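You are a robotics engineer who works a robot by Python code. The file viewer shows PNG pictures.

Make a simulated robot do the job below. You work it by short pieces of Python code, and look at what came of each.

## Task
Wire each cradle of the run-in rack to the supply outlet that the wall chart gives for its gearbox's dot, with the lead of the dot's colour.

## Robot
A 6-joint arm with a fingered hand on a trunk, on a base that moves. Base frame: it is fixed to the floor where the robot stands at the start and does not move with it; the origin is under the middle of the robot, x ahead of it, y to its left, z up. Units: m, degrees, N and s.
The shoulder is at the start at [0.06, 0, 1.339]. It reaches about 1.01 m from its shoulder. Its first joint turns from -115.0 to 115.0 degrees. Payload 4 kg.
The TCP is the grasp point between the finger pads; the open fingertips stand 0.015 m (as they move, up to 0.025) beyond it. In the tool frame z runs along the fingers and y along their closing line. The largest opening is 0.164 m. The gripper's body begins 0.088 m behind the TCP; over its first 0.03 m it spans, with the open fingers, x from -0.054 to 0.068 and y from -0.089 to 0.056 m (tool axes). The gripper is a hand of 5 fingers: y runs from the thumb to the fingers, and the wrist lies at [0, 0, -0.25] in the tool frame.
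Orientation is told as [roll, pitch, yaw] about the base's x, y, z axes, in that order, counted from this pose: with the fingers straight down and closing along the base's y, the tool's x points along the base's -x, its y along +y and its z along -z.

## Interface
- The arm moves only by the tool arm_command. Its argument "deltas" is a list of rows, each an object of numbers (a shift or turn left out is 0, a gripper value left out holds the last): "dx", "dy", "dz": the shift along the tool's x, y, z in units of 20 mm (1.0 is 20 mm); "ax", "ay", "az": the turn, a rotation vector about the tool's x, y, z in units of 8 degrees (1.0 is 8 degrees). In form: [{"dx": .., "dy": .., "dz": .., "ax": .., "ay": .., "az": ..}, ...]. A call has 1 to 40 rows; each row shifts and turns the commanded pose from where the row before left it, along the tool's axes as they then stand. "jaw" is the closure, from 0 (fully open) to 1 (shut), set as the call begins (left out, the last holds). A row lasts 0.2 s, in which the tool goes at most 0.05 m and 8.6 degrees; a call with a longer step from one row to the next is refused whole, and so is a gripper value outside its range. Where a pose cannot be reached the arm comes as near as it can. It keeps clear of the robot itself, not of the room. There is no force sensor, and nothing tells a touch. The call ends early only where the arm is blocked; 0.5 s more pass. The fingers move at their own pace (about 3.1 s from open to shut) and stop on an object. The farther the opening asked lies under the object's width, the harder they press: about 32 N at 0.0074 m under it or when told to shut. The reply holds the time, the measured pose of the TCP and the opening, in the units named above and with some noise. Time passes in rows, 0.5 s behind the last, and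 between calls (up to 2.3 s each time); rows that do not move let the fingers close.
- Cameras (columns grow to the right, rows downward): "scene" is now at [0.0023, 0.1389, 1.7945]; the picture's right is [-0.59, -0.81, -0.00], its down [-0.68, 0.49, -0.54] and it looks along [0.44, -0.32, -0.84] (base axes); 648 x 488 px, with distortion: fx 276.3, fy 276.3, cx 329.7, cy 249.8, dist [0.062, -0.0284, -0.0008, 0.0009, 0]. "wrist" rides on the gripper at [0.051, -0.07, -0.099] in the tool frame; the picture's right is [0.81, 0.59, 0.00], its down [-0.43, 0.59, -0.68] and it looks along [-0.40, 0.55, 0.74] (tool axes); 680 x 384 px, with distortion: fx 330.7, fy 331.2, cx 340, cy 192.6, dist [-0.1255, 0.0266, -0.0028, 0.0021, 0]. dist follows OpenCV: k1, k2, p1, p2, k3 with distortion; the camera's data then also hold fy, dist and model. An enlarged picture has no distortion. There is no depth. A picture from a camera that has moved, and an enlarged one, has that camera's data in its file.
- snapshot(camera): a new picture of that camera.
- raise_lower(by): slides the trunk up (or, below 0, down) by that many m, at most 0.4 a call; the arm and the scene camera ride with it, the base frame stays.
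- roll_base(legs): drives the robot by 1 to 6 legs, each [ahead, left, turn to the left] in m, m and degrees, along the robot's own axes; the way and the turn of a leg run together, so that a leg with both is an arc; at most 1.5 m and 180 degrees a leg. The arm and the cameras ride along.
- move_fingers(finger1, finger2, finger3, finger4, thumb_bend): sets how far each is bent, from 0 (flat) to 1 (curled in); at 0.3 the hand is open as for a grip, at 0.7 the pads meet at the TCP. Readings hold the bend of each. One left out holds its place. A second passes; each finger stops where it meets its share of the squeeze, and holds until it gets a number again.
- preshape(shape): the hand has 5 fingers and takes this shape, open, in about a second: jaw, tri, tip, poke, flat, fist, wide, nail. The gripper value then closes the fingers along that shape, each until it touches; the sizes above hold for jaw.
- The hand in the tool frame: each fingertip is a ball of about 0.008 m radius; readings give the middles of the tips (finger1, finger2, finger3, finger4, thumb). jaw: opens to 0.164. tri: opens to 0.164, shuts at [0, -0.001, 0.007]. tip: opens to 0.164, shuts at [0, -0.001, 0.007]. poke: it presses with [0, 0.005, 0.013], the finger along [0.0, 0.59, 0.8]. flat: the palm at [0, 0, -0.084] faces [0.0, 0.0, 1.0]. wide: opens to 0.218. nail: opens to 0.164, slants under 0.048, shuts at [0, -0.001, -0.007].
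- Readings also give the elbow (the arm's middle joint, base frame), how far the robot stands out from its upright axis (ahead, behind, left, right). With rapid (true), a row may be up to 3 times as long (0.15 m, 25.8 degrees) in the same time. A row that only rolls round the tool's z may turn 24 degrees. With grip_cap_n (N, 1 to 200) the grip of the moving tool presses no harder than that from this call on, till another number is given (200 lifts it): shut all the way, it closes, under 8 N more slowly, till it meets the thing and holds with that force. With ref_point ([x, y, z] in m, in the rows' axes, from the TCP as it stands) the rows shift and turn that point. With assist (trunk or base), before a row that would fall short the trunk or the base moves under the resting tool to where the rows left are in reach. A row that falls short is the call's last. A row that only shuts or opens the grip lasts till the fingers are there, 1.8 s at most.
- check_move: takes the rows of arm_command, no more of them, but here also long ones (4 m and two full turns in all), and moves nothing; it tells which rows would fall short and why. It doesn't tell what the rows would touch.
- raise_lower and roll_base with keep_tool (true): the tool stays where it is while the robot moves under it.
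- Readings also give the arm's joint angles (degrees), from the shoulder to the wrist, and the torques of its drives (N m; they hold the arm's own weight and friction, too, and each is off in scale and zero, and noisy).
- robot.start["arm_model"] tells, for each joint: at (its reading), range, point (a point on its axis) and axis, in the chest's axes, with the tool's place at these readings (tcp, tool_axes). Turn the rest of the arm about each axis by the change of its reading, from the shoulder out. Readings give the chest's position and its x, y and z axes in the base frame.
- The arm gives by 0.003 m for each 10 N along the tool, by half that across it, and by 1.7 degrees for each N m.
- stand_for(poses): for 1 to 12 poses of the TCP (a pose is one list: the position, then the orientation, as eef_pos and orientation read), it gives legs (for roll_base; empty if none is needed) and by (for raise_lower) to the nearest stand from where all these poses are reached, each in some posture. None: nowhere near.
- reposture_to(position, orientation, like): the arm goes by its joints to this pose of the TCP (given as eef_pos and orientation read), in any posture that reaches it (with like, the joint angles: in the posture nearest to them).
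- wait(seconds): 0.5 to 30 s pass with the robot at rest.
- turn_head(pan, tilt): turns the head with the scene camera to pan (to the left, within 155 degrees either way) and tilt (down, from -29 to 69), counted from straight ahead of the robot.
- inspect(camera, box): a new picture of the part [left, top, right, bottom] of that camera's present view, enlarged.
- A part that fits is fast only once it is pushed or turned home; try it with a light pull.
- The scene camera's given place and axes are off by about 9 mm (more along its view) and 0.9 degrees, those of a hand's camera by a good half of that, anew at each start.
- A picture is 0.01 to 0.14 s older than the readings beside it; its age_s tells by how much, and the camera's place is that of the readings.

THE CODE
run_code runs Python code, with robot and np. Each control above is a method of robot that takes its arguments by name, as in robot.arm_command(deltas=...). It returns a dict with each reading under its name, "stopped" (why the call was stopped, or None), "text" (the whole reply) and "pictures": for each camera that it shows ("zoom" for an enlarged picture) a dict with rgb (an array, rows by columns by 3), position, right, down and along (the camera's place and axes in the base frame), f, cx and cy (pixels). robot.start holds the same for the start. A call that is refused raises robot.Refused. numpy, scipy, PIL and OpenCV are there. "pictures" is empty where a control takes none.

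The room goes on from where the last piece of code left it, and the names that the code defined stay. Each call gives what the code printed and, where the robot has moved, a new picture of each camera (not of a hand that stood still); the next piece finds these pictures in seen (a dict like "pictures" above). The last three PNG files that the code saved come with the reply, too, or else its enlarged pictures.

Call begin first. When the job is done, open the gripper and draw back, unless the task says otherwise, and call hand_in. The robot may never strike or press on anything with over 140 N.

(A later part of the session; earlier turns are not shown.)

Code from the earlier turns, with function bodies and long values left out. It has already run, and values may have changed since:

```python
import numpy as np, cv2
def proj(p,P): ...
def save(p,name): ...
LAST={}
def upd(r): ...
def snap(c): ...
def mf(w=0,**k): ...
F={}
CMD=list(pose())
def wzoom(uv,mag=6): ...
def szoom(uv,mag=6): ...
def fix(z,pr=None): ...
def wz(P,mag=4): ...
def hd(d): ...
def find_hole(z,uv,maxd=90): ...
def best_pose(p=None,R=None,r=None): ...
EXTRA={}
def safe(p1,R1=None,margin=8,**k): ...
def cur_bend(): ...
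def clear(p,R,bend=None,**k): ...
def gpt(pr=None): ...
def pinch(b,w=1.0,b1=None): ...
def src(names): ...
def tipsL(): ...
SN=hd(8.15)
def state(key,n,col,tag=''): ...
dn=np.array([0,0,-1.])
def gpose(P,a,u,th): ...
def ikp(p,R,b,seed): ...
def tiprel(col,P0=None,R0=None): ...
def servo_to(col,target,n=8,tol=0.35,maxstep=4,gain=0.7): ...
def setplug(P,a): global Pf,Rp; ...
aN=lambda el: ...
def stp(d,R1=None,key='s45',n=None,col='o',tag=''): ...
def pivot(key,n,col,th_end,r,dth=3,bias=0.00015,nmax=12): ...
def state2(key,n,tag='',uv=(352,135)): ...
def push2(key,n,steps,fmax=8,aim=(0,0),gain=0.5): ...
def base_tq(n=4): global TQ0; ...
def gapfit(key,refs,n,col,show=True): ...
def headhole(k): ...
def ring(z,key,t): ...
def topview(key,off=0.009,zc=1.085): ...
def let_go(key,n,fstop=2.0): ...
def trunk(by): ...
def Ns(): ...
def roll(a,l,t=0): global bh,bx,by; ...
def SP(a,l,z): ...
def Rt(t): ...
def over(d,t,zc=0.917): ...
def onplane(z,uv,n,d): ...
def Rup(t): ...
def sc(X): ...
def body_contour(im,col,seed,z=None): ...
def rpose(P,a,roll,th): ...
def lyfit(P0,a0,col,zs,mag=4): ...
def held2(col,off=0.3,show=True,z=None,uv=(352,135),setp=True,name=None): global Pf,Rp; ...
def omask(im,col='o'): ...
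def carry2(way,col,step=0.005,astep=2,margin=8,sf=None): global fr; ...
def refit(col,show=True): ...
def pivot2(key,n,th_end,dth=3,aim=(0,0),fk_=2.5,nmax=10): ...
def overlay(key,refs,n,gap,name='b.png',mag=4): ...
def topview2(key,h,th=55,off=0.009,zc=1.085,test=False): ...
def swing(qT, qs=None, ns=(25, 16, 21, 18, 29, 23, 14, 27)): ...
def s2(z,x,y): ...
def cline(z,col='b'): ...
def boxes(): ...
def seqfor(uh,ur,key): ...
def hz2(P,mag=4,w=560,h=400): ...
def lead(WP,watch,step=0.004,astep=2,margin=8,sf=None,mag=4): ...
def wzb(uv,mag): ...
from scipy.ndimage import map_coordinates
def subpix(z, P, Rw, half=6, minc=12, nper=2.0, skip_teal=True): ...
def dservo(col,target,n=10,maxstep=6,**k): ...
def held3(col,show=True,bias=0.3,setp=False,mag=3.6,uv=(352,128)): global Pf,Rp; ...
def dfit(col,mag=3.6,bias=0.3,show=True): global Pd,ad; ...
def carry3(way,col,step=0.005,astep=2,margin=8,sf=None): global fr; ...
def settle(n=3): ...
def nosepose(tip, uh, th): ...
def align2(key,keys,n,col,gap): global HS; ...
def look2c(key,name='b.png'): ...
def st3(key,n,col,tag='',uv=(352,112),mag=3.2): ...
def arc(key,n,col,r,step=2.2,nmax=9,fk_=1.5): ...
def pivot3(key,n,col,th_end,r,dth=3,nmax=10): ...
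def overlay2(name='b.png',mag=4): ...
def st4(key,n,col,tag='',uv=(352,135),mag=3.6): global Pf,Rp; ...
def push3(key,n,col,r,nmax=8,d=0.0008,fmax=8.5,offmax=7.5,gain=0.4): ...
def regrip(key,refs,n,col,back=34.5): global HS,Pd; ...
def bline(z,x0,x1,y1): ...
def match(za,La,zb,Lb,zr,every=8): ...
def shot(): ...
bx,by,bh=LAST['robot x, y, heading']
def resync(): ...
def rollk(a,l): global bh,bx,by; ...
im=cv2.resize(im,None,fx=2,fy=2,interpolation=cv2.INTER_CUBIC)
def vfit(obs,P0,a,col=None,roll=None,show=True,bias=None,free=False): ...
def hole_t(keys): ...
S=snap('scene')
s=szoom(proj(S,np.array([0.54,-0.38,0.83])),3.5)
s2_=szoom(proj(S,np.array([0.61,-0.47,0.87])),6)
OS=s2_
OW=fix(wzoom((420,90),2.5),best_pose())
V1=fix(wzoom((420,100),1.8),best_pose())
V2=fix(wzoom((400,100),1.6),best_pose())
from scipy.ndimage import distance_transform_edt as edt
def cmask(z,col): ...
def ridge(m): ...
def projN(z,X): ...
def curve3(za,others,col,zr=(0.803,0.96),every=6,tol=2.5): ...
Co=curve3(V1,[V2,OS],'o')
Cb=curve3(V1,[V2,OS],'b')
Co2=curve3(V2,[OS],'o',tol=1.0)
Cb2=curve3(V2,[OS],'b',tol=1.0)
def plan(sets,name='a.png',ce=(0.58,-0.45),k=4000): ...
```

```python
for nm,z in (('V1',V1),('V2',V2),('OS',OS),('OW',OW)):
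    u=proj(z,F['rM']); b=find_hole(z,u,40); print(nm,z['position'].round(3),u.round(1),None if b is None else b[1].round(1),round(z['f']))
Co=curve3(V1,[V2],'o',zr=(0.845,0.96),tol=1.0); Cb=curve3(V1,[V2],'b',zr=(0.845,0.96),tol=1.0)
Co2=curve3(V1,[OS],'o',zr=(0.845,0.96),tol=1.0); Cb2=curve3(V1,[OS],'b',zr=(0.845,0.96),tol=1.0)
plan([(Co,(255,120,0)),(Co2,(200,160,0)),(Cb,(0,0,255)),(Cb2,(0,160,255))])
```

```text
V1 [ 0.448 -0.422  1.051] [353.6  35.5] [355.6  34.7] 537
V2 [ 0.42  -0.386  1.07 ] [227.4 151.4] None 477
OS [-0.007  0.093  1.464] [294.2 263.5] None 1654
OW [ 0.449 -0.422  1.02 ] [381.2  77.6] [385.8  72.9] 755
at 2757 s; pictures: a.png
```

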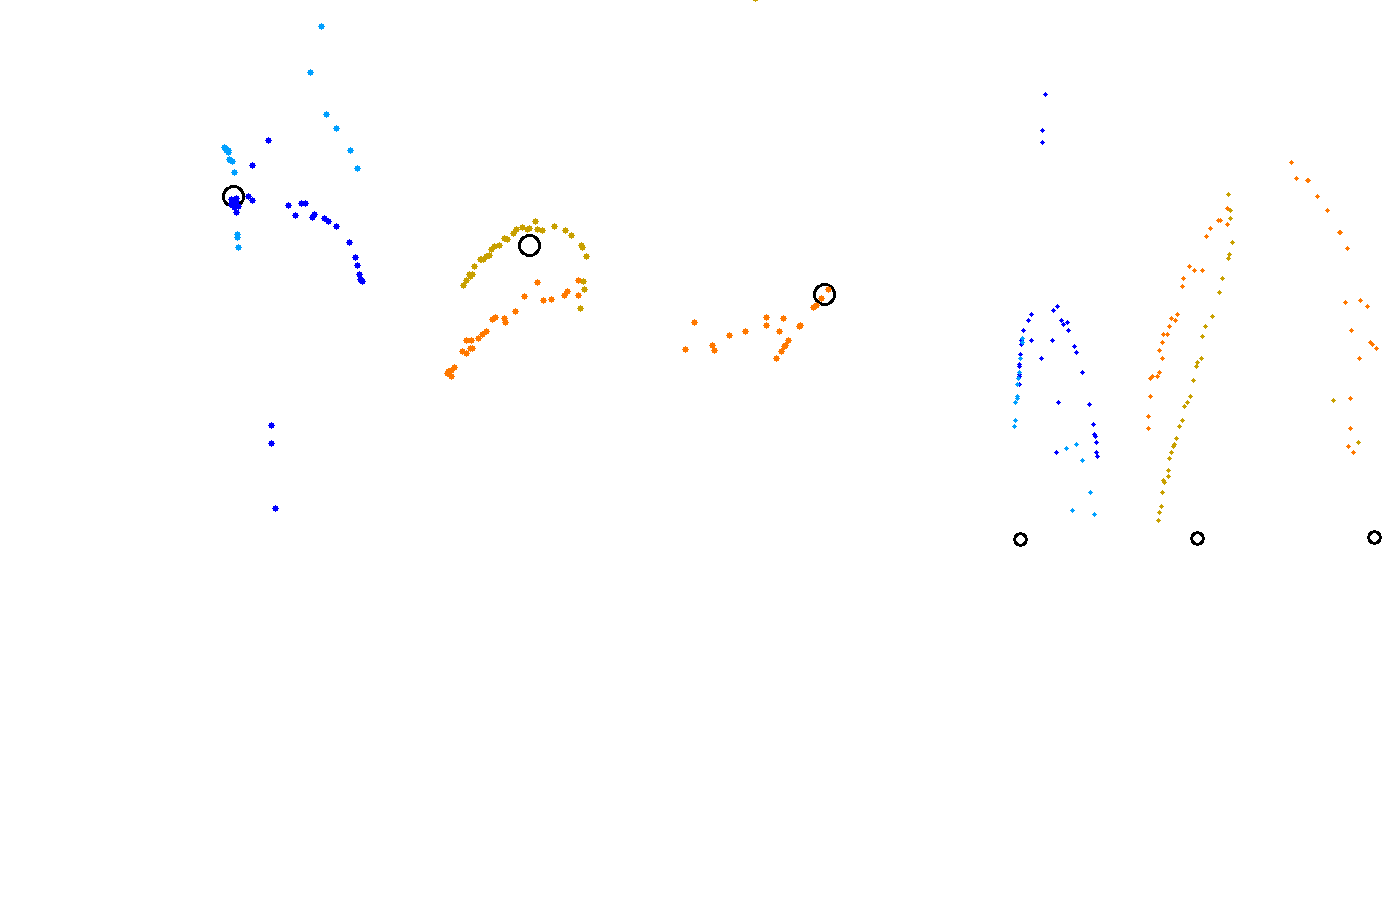

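```python
OSc=dict(OS); d_=s2(OS,543,554)-proj(OS,F['rM']); OSc['cx']+=d_[0]; OSc['cy']+=d_[1]
Co2=curve3(V1,[OSc],'o',zr=(0.845,0.96),tol=1.0); Cb2=curve3(V1,[OSc],'b',zr=(0.845,0.96),tol=1.0)
Co=curve3(V2,[OSc],'o',zr=(0.803,0.96),tol=1.0); Cb=curve3(V2,[OSc],'b',zr=(0.803,0.96),tol=1.0)
plan([(Co,(255,120,0)),(Co2,(200,160,0)),(Cb,(0,0,255)),(Cb2,(0,160,255))])
print(((Co2[np.argsort(Co2[:,1])]-F['rM'])*1000).round(0)[::4].tolist())
print(((Co[np.argsort(Co[:,1])]-F['rM'])*1000).round(0)[::4].tolist())
```

```text
[[72.0, -103.0, 16.0], [-11.0, -74.0, 5.0], [-23.0, -28.0, 96.0], [-10.0, -17.0, 83.0], [-10.0, -13.0, 81.0], [-12.0, -6.0, 77.0], [-16.0, 3.0, 68.0], [-18.0, 9.0, 57.0], [-23.0, 14.0, 48.0], [-26.0, 16.0, 44.0], [-27.0, 18.0, 37.0], [-31.0, 20.0, 30.0]]
[[129.0, -160.0, -32.0], [-2.0, -83.0, 37.0], [-34.0, -57.0, 38.0], [-12.0, -5.0, 76.0], [-16.0, 6.0, 61.0], [-24.0, 15.0, 42.0], [-31.0, 20.0, 29.0], [-34.0, 21.0, 20.0], [-39.0, 24.0, 10.0], [-43.0, 26.0, -1.0], [-50.0, 35.0, -16.0], [-52.0, 46.0, -26.0], [-80.0, 63.0, 15.0], [-61.0, 78.0, -18.0]]
at 2757 s; pictures: a.png
```

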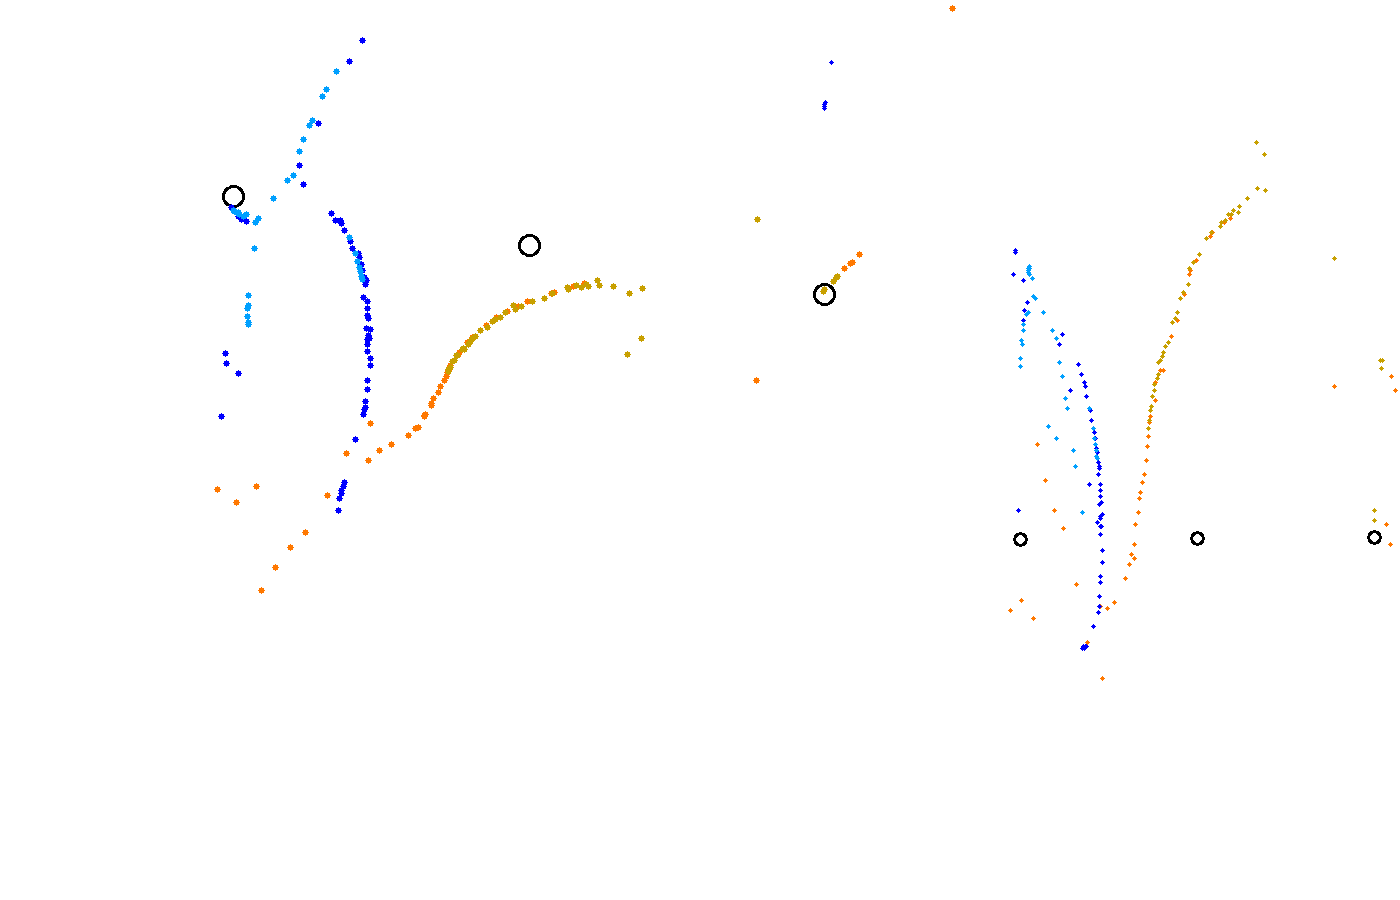

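```python
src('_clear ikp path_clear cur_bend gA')
print(((Cb[np.argsort(Cb[:,0])])*1000).round(0)[::4].tolist())
BL=np.array([[0.6433,-0.3959,0.876],[0.640,-0.399,0.90],[0.636,-0.41,0.908],[0.632,-0.422,0.893],[0.625,-0.428,0.87],[0.61,-0.43,0.845],[0.59,-0.429,0.825],[0.565,-0.422,0.813]])
def addcable(nm,L):
    for k in [k for k in EXTRA if k.startswith(nm)]: del EXTRA[k]
    if L is not None:
        for i in range(len(L)-1): EXTRA[f'{nm}{i}']=(np.array(L[i]),np.array(L[i+1]),0.002)
addcable('bc',BL)
PO=F['rM']+np.array([-11,-10,79.5])/1000
b56=np.array(cur_bend(),float).copy(); print(b56)
for h in (100,110,120):
    for th in (90,100):
        p,R=gpose(PO,hd(h),[0,0,1],th); print(h,th,ikp(p,R,(bx,by,bh,0),LAST['joint angles']),clear(p,R))
```

```text
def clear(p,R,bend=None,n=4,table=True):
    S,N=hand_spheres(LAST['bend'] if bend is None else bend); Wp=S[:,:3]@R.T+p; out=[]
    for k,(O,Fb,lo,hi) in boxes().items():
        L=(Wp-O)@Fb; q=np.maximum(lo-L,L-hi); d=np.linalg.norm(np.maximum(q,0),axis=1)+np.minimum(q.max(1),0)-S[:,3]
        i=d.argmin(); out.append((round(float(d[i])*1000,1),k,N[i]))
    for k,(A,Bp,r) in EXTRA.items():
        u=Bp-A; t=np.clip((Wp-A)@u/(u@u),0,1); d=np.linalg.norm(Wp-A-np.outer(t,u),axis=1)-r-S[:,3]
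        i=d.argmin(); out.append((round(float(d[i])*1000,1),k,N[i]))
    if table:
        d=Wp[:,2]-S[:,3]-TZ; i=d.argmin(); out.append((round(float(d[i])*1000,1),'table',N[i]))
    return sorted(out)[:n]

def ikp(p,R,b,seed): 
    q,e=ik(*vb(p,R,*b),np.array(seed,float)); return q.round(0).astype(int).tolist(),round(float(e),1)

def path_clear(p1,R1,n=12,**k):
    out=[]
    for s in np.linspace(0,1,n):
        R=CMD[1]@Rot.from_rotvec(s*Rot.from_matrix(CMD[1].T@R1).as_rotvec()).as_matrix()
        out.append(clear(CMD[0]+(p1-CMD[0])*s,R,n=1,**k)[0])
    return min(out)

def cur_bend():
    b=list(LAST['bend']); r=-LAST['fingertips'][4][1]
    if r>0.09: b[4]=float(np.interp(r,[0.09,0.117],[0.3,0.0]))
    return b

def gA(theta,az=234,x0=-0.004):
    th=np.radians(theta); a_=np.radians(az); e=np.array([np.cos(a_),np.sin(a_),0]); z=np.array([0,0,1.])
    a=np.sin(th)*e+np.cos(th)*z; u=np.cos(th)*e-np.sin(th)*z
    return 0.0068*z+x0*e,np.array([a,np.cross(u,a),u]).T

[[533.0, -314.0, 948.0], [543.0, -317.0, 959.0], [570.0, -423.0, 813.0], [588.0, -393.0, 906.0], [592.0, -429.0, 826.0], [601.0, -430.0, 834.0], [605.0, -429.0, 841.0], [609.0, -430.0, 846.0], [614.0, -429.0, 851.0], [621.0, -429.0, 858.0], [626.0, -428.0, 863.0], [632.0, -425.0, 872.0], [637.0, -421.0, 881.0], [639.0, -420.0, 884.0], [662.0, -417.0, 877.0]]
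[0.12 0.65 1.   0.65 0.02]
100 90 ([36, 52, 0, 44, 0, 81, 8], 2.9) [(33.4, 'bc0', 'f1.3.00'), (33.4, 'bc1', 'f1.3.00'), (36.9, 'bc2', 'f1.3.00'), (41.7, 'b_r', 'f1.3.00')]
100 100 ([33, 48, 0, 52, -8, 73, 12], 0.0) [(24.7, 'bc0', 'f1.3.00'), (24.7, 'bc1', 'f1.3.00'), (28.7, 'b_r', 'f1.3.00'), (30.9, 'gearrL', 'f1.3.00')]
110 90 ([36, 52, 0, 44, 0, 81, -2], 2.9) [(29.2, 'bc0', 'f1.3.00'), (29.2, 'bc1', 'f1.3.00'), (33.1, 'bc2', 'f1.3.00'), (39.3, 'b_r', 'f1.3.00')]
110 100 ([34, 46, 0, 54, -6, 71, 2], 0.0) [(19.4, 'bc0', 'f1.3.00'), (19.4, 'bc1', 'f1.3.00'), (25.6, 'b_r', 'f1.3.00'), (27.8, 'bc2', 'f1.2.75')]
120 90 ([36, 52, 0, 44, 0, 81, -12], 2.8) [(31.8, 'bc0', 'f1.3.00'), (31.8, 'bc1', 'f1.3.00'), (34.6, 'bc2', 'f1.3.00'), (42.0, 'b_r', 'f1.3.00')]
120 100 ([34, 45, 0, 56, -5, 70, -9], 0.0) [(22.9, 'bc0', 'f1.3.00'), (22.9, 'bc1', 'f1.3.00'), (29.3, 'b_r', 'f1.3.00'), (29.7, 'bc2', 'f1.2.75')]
at 2757 s; pictures: none, as the robot has not moved
```

```python
HO,TO=103,97
safe(*gpose(PO+[0,0,0.085],hd(HO),[0,0,1],TO),step=0.01,astep=4,hold=1,quiet=True)
safe(*gpose(PO+[0,0,0.04],hd(HO),[0,0,1],TO),step=0.006,astep=3,hold=2,quiet=True); settle(1)
V3=wz(PO,2.2); im=np.clip(V3['rgb']*1.3,0,255).astype(np.uint8)
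C3=curve3(V3,[V1],'o',zr=(0.88,0.95),tol=1.0,every=3); print(((C3[np.argsort(C3[:,1])]-F['rM'])*1000).round(1)[::4].tolist())
im=cv2.resize(im,None,fx=2,fy=2,interpolation=cv2.INTER_CUBIC)
for X in Co2: u=proj(V3,X)*2; cv2.circle(im,(int(u[0]),int(u[1])),2,(0,255,0),-1)
u=proj(V3,PO)*2; cv2.circle(im,(int(u[0]),int(u[1])),6,(255,0,255),2); save(im,'a.png')
```

```text
Traceback (most recent call last):
  File "code399", line 2, in <module>
    safe(*gpose(PO+[0,0,0.085],hd(HO),[0,0,1],TO),step=0.01,astep=4,hold=1,quiet=True)
    ~~~~^^^^^^^^^^^^^^^^^^^^^^^^^^^^^^^^^^^^^^^^^^^^^^^^^^^^^^^^^^^^^^^^^^^^^^^^^^^^^^
  File "code49", line 12, in safe
    return go(p1,R1,**k)
RuntimeError: CHECK: would fall short: row 14, 15 (row 14: joint 5 at its end (1 is at the shoulder); short by 0.009 m and 4.0 degrees; the last pose is in reach with the trunk moved by 0.05 m; with assist the robot looks for a place from which the rows are in reach)
fingertips at the last pose, as now bent (base frame): [[0.663, -0.374, 1.007], [0.638, -0.481, 1.005], [0.614, -0.451, 1.055], [0.605, -0.487, 1.005], [0.533, -0.402, 1.008]]
at 2757 s; pictures: scene, wrist
```

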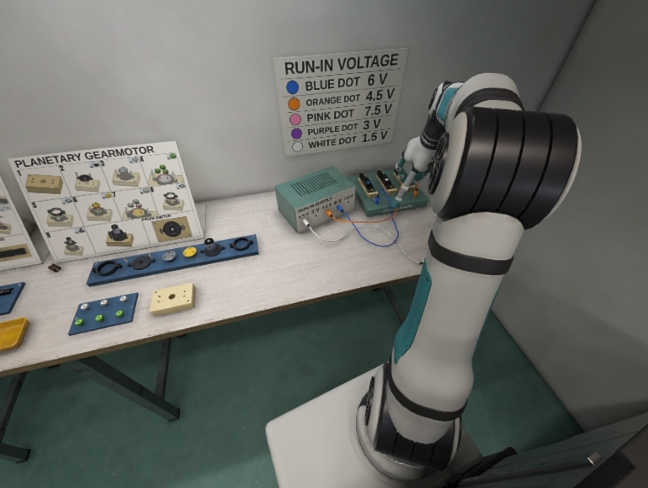

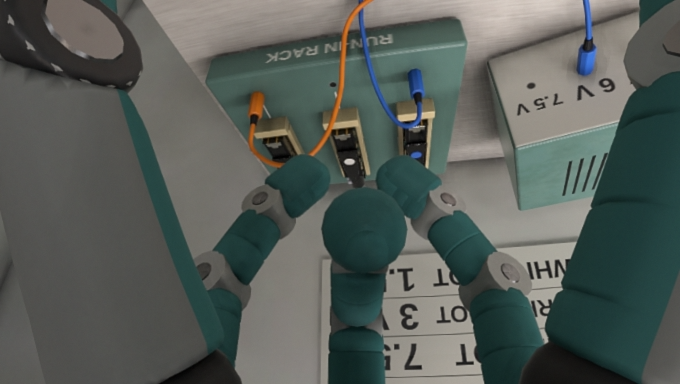

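```python
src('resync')
for P_,h in ((PO+[0,0,0.085],HO),(PO,HO),(np.array([0.535,-0.52,0.86]),160),(np.array([0.38,-0.44,0.81]),-100),(np.array([0.38,-0.44,0.81]),80)):
    print(P_,h,ikp(*gpose(P_,hd(h),[0,0,1],TO),(bx,by,bh,0.15),LAST['joint angles']))
r_=upd(robot.raise_lower(by=0.15,keep_tool=True)); print(r_['stopped']); resync(); print(gpt(),LAST['chest position'],LAST['joint angles'])
```

```text
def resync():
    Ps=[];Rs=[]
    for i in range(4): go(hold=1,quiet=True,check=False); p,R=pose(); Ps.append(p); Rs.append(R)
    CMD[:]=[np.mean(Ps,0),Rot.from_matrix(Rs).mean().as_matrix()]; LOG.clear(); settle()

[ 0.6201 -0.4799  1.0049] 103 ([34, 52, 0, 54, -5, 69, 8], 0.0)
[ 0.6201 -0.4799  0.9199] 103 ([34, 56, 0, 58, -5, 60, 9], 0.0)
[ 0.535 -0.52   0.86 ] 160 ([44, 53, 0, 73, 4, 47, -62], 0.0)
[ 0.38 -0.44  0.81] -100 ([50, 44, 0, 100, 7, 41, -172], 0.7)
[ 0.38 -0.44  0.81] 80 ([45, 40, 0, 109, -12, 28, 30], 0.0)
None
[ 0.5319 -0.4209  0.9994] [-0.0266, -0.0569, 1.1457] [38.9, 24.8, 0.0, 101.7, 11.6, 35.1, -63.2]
at 2764 s; pictures: scene, wrist
```

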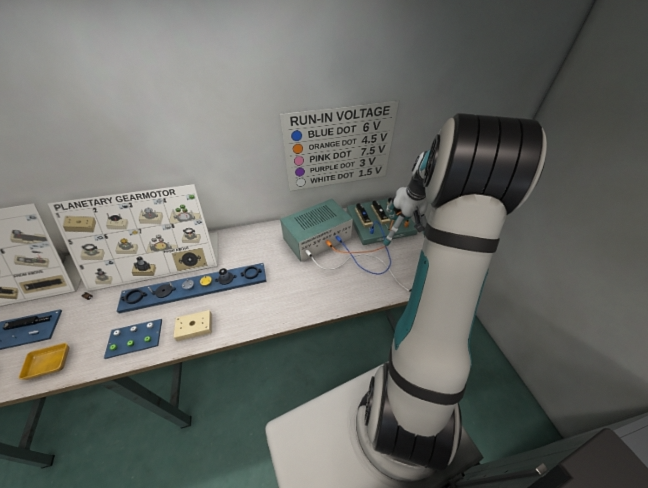

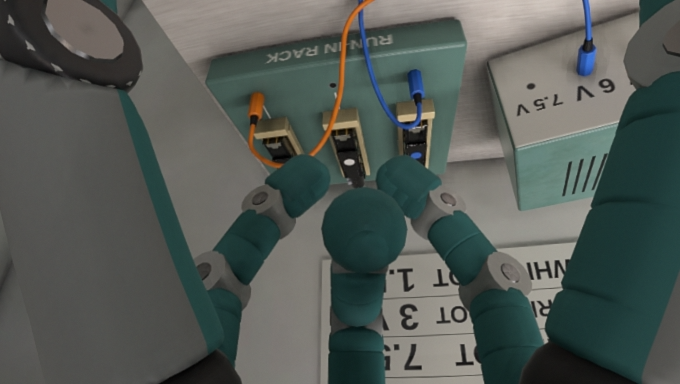

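```python
safe(*gpose(PO+[0,0,0.085],hd(HO),[0,0,1],TO),step=0.01,astep=4,hold=1,quiet=True)
safe(*gpose(PO+[0,0,0.04],hd(HO),[0,0,1],TO),step=0.006,astep=3,hold=2,quiet=True); settle(1)
V3=wz(PO,2.2); im=np.clip(V3['rgb']*1.3,0,255).astype(np.uint8)
C3=curve3(V3,[V1],'o',zr=(0.88,0.95),tol=1.0,every=3); print(((C3[np.argsort(C3[:,1])]-F['rM'])*1000).round(1)[::4].tolist())
im=cv2.resize(im,None,fx=2,fy=2,interpolation=cv2.INTER_CUBIC)
for X in Co2: u=proj(V3,X)*2; cv2.circle(im,(int(u[0]),int(u[1])),2,(0,255,0),-1)
u=proj(V3,PO)*2; cv2.circle(im,(int(u[0]),int(u[1])),6,(255,0,255),2); save(im,'a.png')
```

```text
[[5.6, -85.3, 39.6], [-11.1, -74.3, 47.1], [-11.4, -73.7, 40.1], [-12.0, -72.9, 39.6], [-8.6, -58.1, 75.1], [-5.7, -53.0, 77.6], [-5.4, -40.0, 83.1], [-5.2, -35.4, 83.1], [-5.6, -31.0, 84.1], [-5.7, -28.7, 83.6], [-5.9, -24.2, 82.6], [-6.2, -22.1, 82.1], [-20.9, -21.6, 94.1], [-6.8, -20.1, 81.6], [-7.2, -17.6, 80.6], [-24.7, -16.3, 95.6], [-7.3, -15.4, 79.1], [-25.1, -14.4, 95.6], [-8.0, -12.8, 78.1], [-23.0, -10.2, 91.1], [-23.4, -9.4, 91.1], [-23.2, -8.3, 90.1], [-9.4, -7.5, 75.1], [-10.2, -5.6, 74.1], [-10.7, -3.7, 72.1], [-11.9, -0.8, 69.6], [-12.5, 0.9, 67.1], [-13.5, 2.7, 65.6], [-13.9, 3.7, 63.1], [-14.7, 4.9, 61.6], [-15.5, 5.9, 60.1], [-15.9, 7.0, 57.6], [-16.7, 8.0, 56.1], [-17.6, 8.9, 54.1], [-18.4, 10.0, 52.6], [-19.3, 11.0, 50.6], [-20.1, 12.0, 48.1], [-21.1, 13.2, 46.1], [-22.4, 14.4, 44.1], [-23.6, 15.6, 41.6]]
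at 2770 s; pictures: scene, wrist, a.png
```

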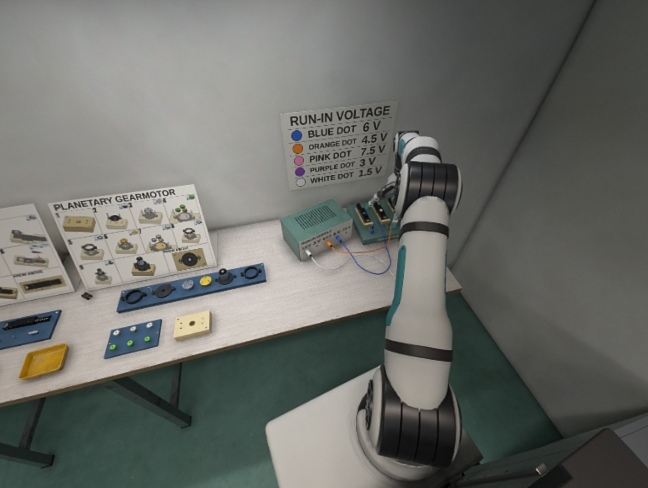

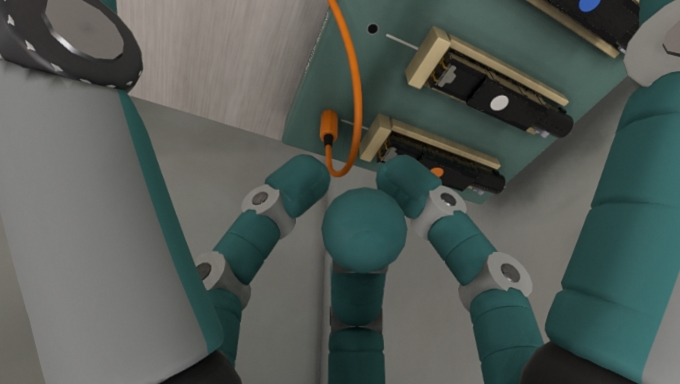

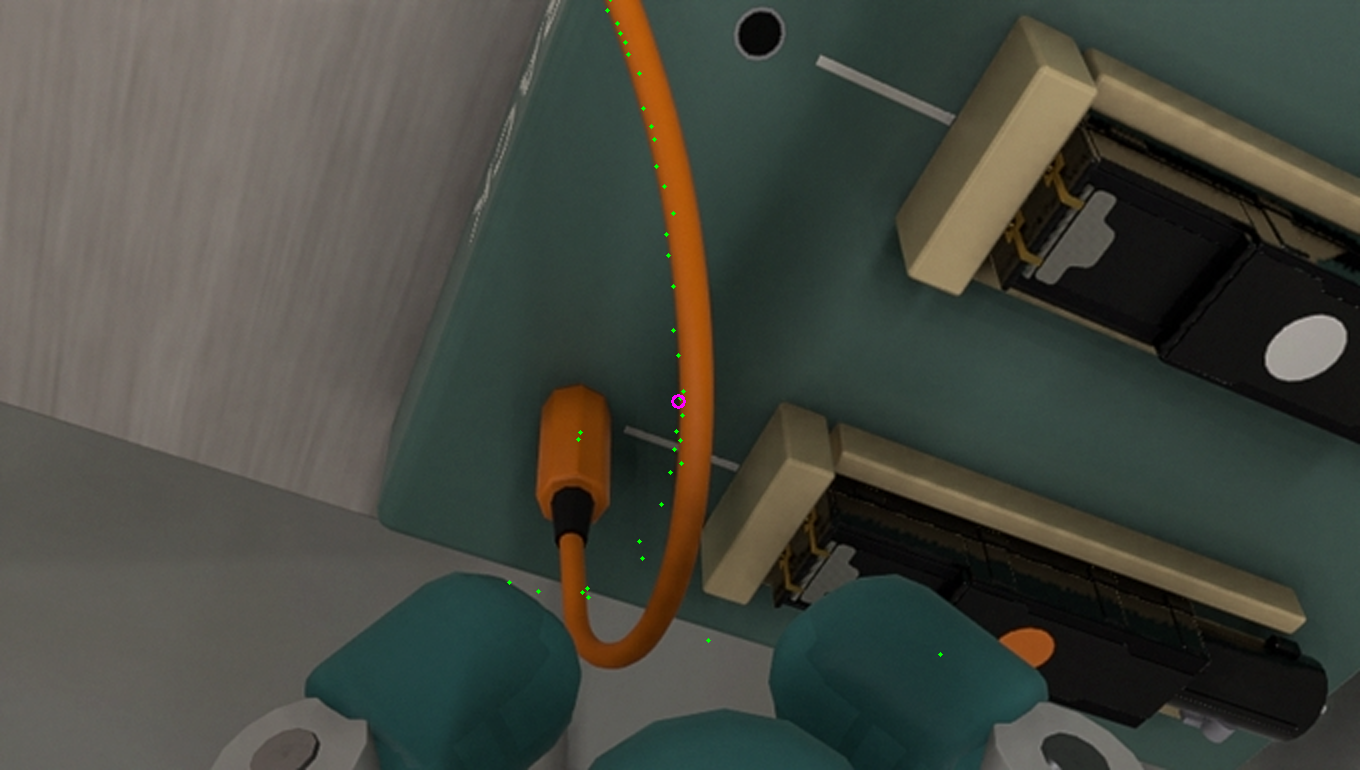

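```python
PO=F['rM']+np.array([-10.7,-3.7,72.1])/1000; HO=106
safe(*gpose(PO+[0,0,0.015],hd(HO),[0,0,1],TO),step=0.004,astep=2,hold=1,quiet=True)
safe(*gpose(PO,hd(HO),[0,0,1],TO),step=0.003,astep=2,hold=2,quiet=True); settle(1)
a_=wzoom((352,150),3)['rgb']; pinch(0.68,0); b_=wzoom((352,150),3)['rgb']; print(tipsL().round(1))
save(np.clip(np.hstack([a_,b_])*1.4,0,255).astype(np.uint8),'a.png')
```

```text
[[ -0.5 -11.4  -1.1]
 [  0.2  12.4  -0.4]]
at 2775 s; pictures: scene, wrist, a.png
```

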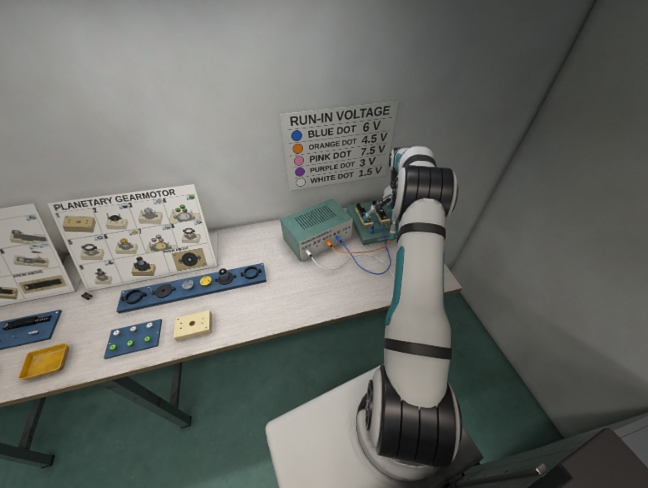

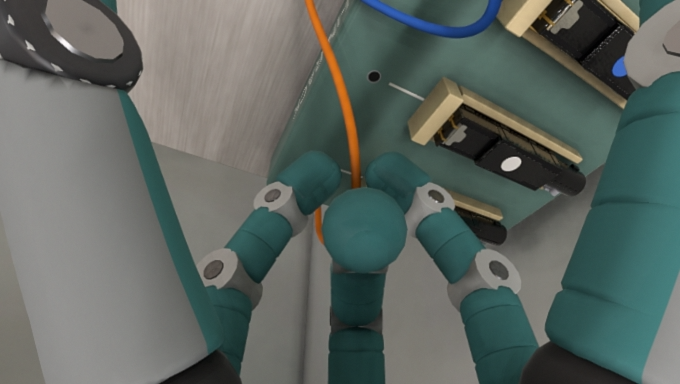

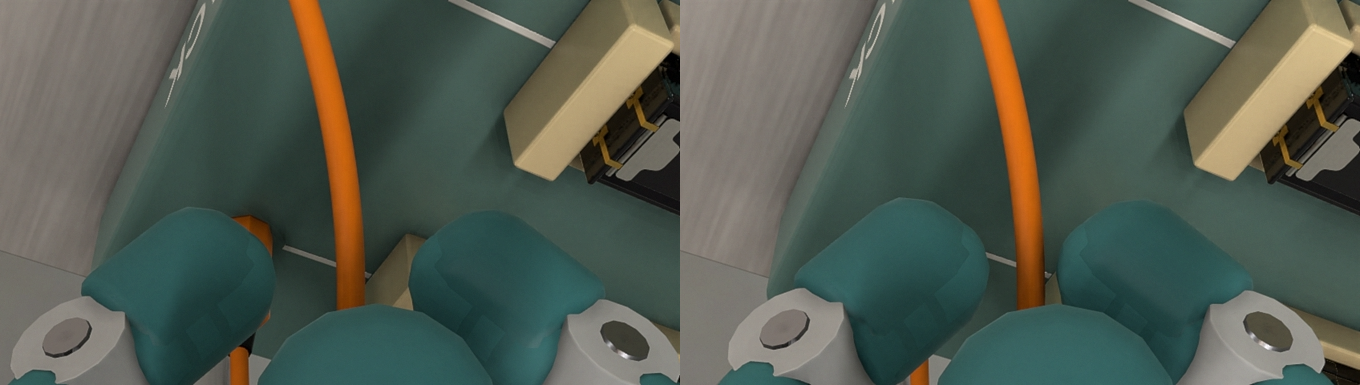

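```python
pinch(0.712,0.5); print(tipsL().round(1))
T45=F['s45']-SN*0.036; T15=F['s15']-SN*0.036; print(T45,T15,SN)
for a,rr,hh in ((110,71,68),(130,72,60),(150,73,50),(165,74,42),(180,74,35)):
    P_=F['rR']+hd(a)*rr/1000+[0,0,hh/1000]; print(a,P_.round(3),np.linalg.norm(P_-T45).round(3))
lead([(F['rR']+hd(110)*0.071+[0,0,0.068],122,TO),(F['rR']+hd(130)*0.072+[0,0,0.060],136,TO)],np.array([0.58,-0.38,0.84]),mag=4)
```

```text
[[ 1.  -9.2  1.3]
 [ 1.1  8.1  0.8]]
[ 0.6271 -0.2132  0.854 ] [ 0.6144 -0.1241  0.854 ] [0.9899 0.1418 0.    ]
110 [ 0.595 -0.477  0.909] 0.271
130 [ 0.573 -0.489  0.901] 0.285
150 [ 0.556 -0.507  0.891] 0.305
165 [ 0.547 -0.525  0.883] 0.323
180 [ 0.545 -0.544  0.876] 0.341
[ 0.595 -0.477  0.909] [[1.0, -9.2, 1.3], [1.1, 8.1, 0.8]] [35.8, 51.7, 0.0, 68.5, -3.4, 53.4, -12.0]
[ 0.573 -0.489  0.901] [[1.0, -9.2, 1.3], [1.1, 8.1, 0.8]] [38.4, 50.1, 0.0, 72.6, -0.9, 50.2, -29.9]
at 2780 s; pictures: scene, wrist, a.png
```

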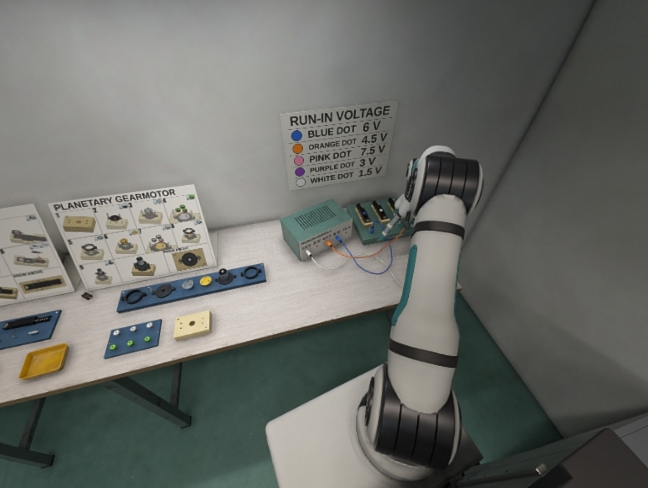

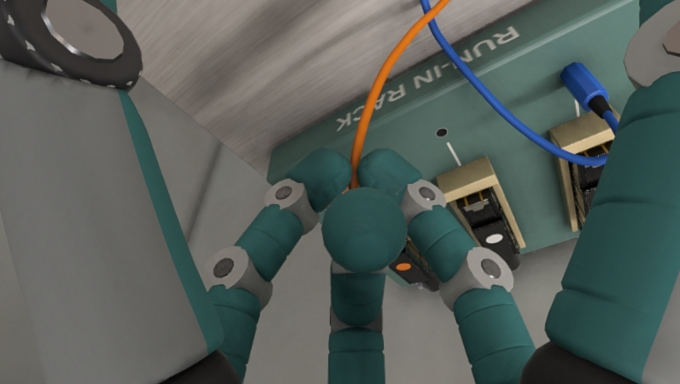

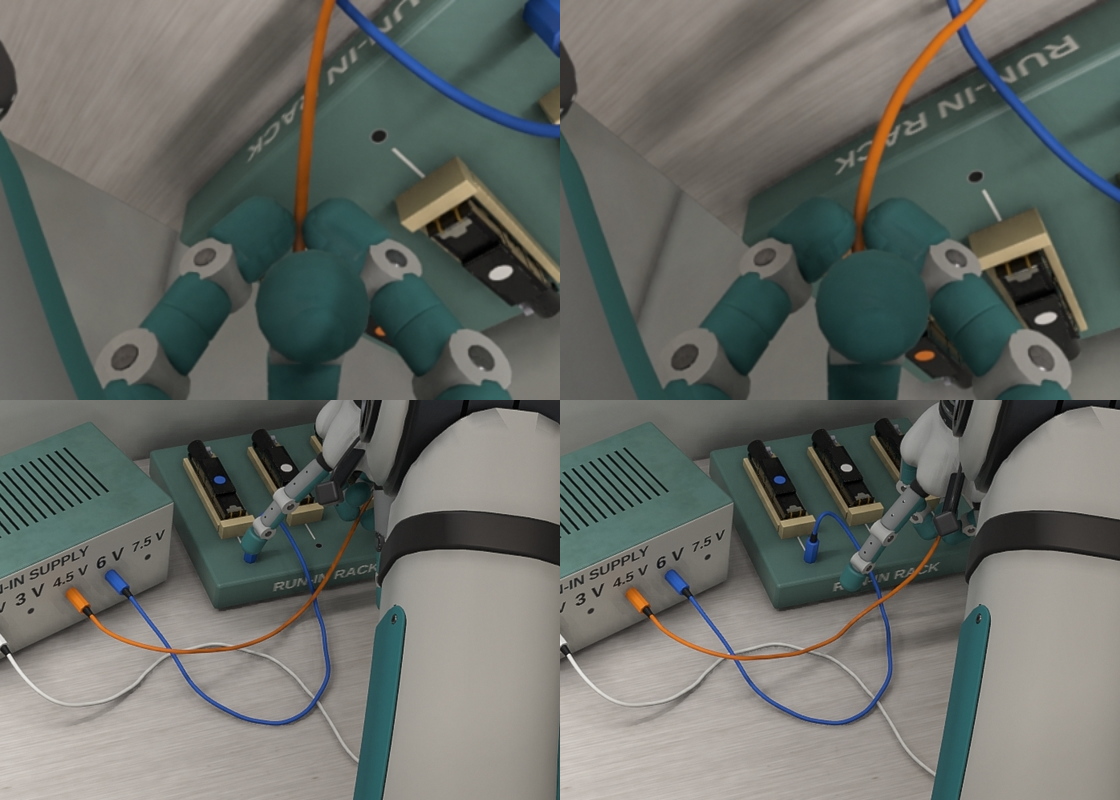

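```python
lead([(F['rR']+hd(148)*0.075+[0,0,0.047],148,TO),(F['rR']+hd(160)*0.078+[0,0,0.032],156,TO),(F['rR']+hd(168)*0.080+[0,0,0.020],160,TO)],np.array([0.58,-0.38,0.84]),mag=4)
```

```text
[ 0.555 -0.504  0.888] [[1.0, -9.2, 1.3], [1.1, 8.1, 0.8]] [40.9, 50.6, 0.0, 73.6, 1.1, 48.9, -45.9]
[ 0.546 -0.517  0.873] [[1.0, -9.2, 1.3], [1.1, 8.1, 0.8]] [42.8, 52.6, 0.0, 72.4, 2.8, 48.4, -56.7]
[ 0.541 -0.527  0.861] [[1.0, -9.2, 1.3], [1.1, 8.1, 0.8]] [44.0, 54.4, 0.0, 70.9, 3.7, 48.5, -62.6]
at 2785 s; pictures: scene, wrist, a.png
```

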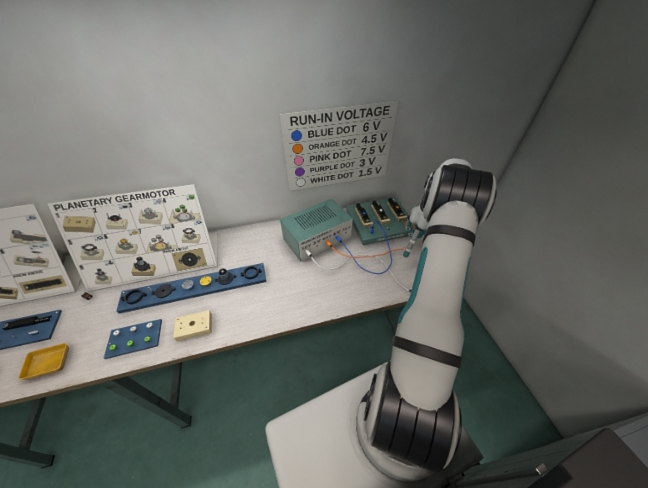

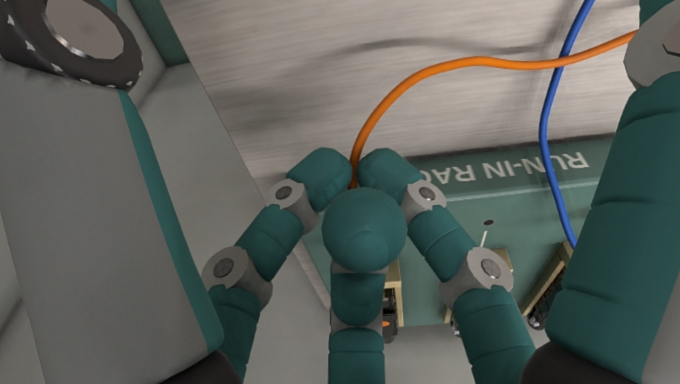

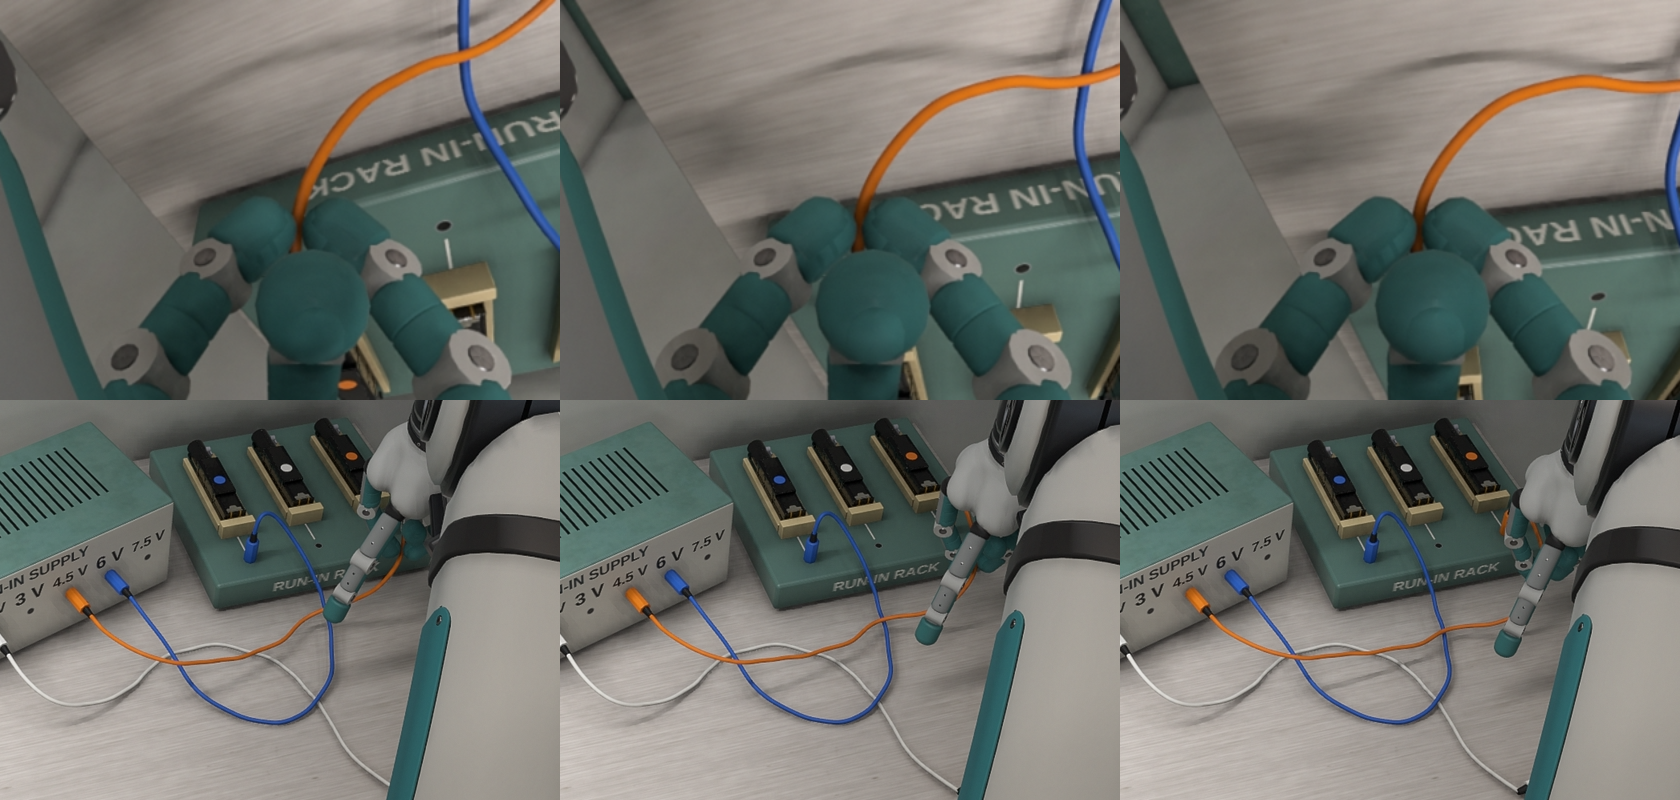

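```python
safe(*gpose([0.542,-0.522,0.852],hd(158),[0,0,1],TO),step=0.003,astep=2,hold=3,quiet=True)
upd(robot.wait(seconds=2.0))
pinch(0.68,0.5); a_=snap('wrist')['rgb']; pinch(0.62,0.5); b_=snap('wrist')['rgb']
save(np.hstack([a_,b_]),'a.png'); save(hz2([0.58,-0.40,0.84],4,640,480),'b.png')
```

```text
at 2792 s; pictures: scene, wrist, a.png, b.png
```

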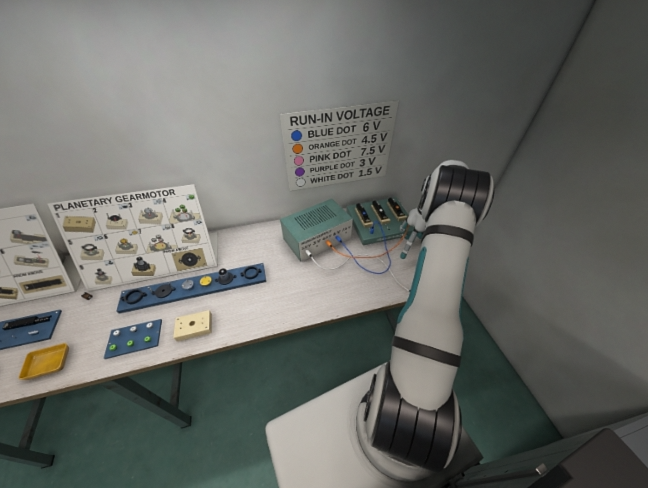

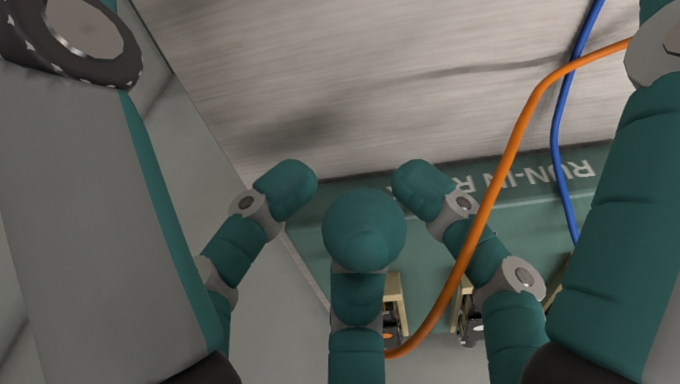

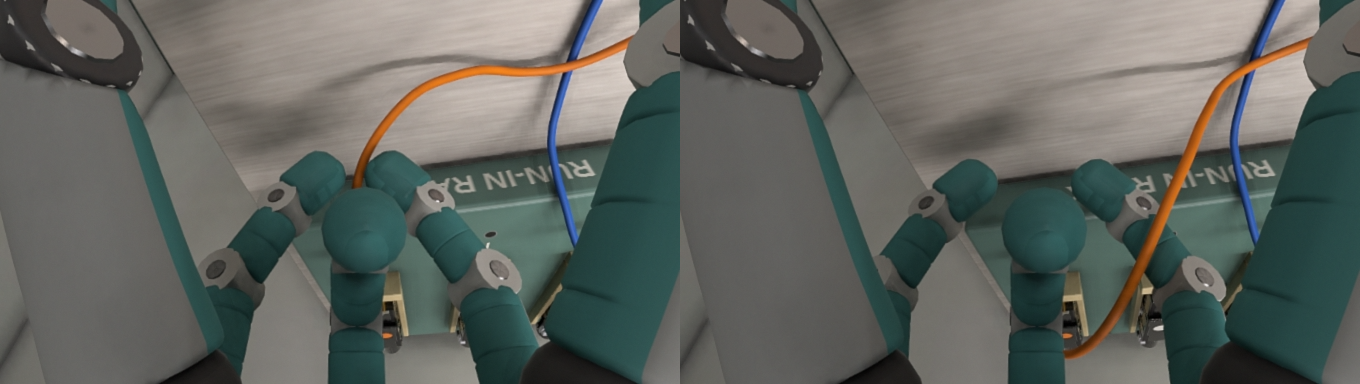

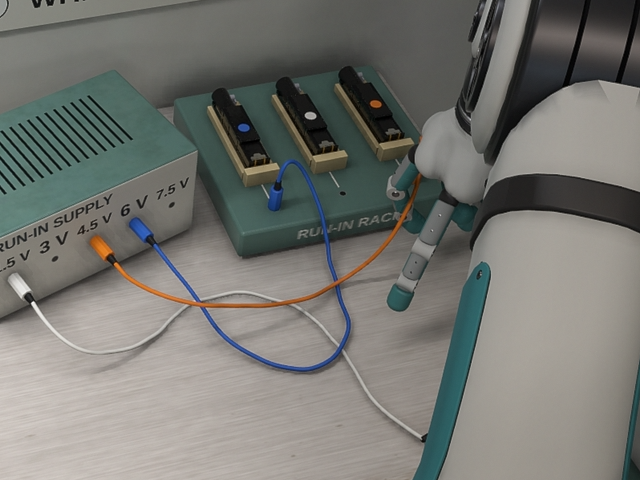

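```python
fa=[]
safe(CMD[0]+[0,0,0.018],step=0.003,hold=1,quiet=True); fa.append(snap('wrist')['rgb'])
pinch(0.54,0.5); fa.append(snap('wrist')['rgb']); print(clear(*CMD))
safe(CMD[0]+[0,0,0.02],step=0.003,hold=1,quiet=True); pinch(0.46,0.5); fa.append(snap('wrist')['rgb']); print(clear(*CMD))
safe(CMD[0]+[0,0,0.025],step=0.003,hold=1,quiet=True); fa.append(snap('wrist')['rgb'])
save(np.vstack([np.hstack(fa[:2]),np.hstack(fa[2:])]),'a.png'); save(hz2([0.58,-0.40,0.84],4,640,480),'b.png')
```

```text
[(37.7, 'rack', 'f2.3.00'), (55.1, 'o_r', 'f3.1.00'), (60.1, 'bench', 'f1.3.00'), (60.1, 'table', 'f1.3.00')]
[(49.4, 'rack', 'f2.3.00'), (60.6, 'bc3', 'f2.2.00'), (60.9, 'bc2', 'f2.2.00'), (62.3, 'bc4', 'f2.2.50')]
at 2801 s; pictures: scene, wrist, a.png, b.png
```

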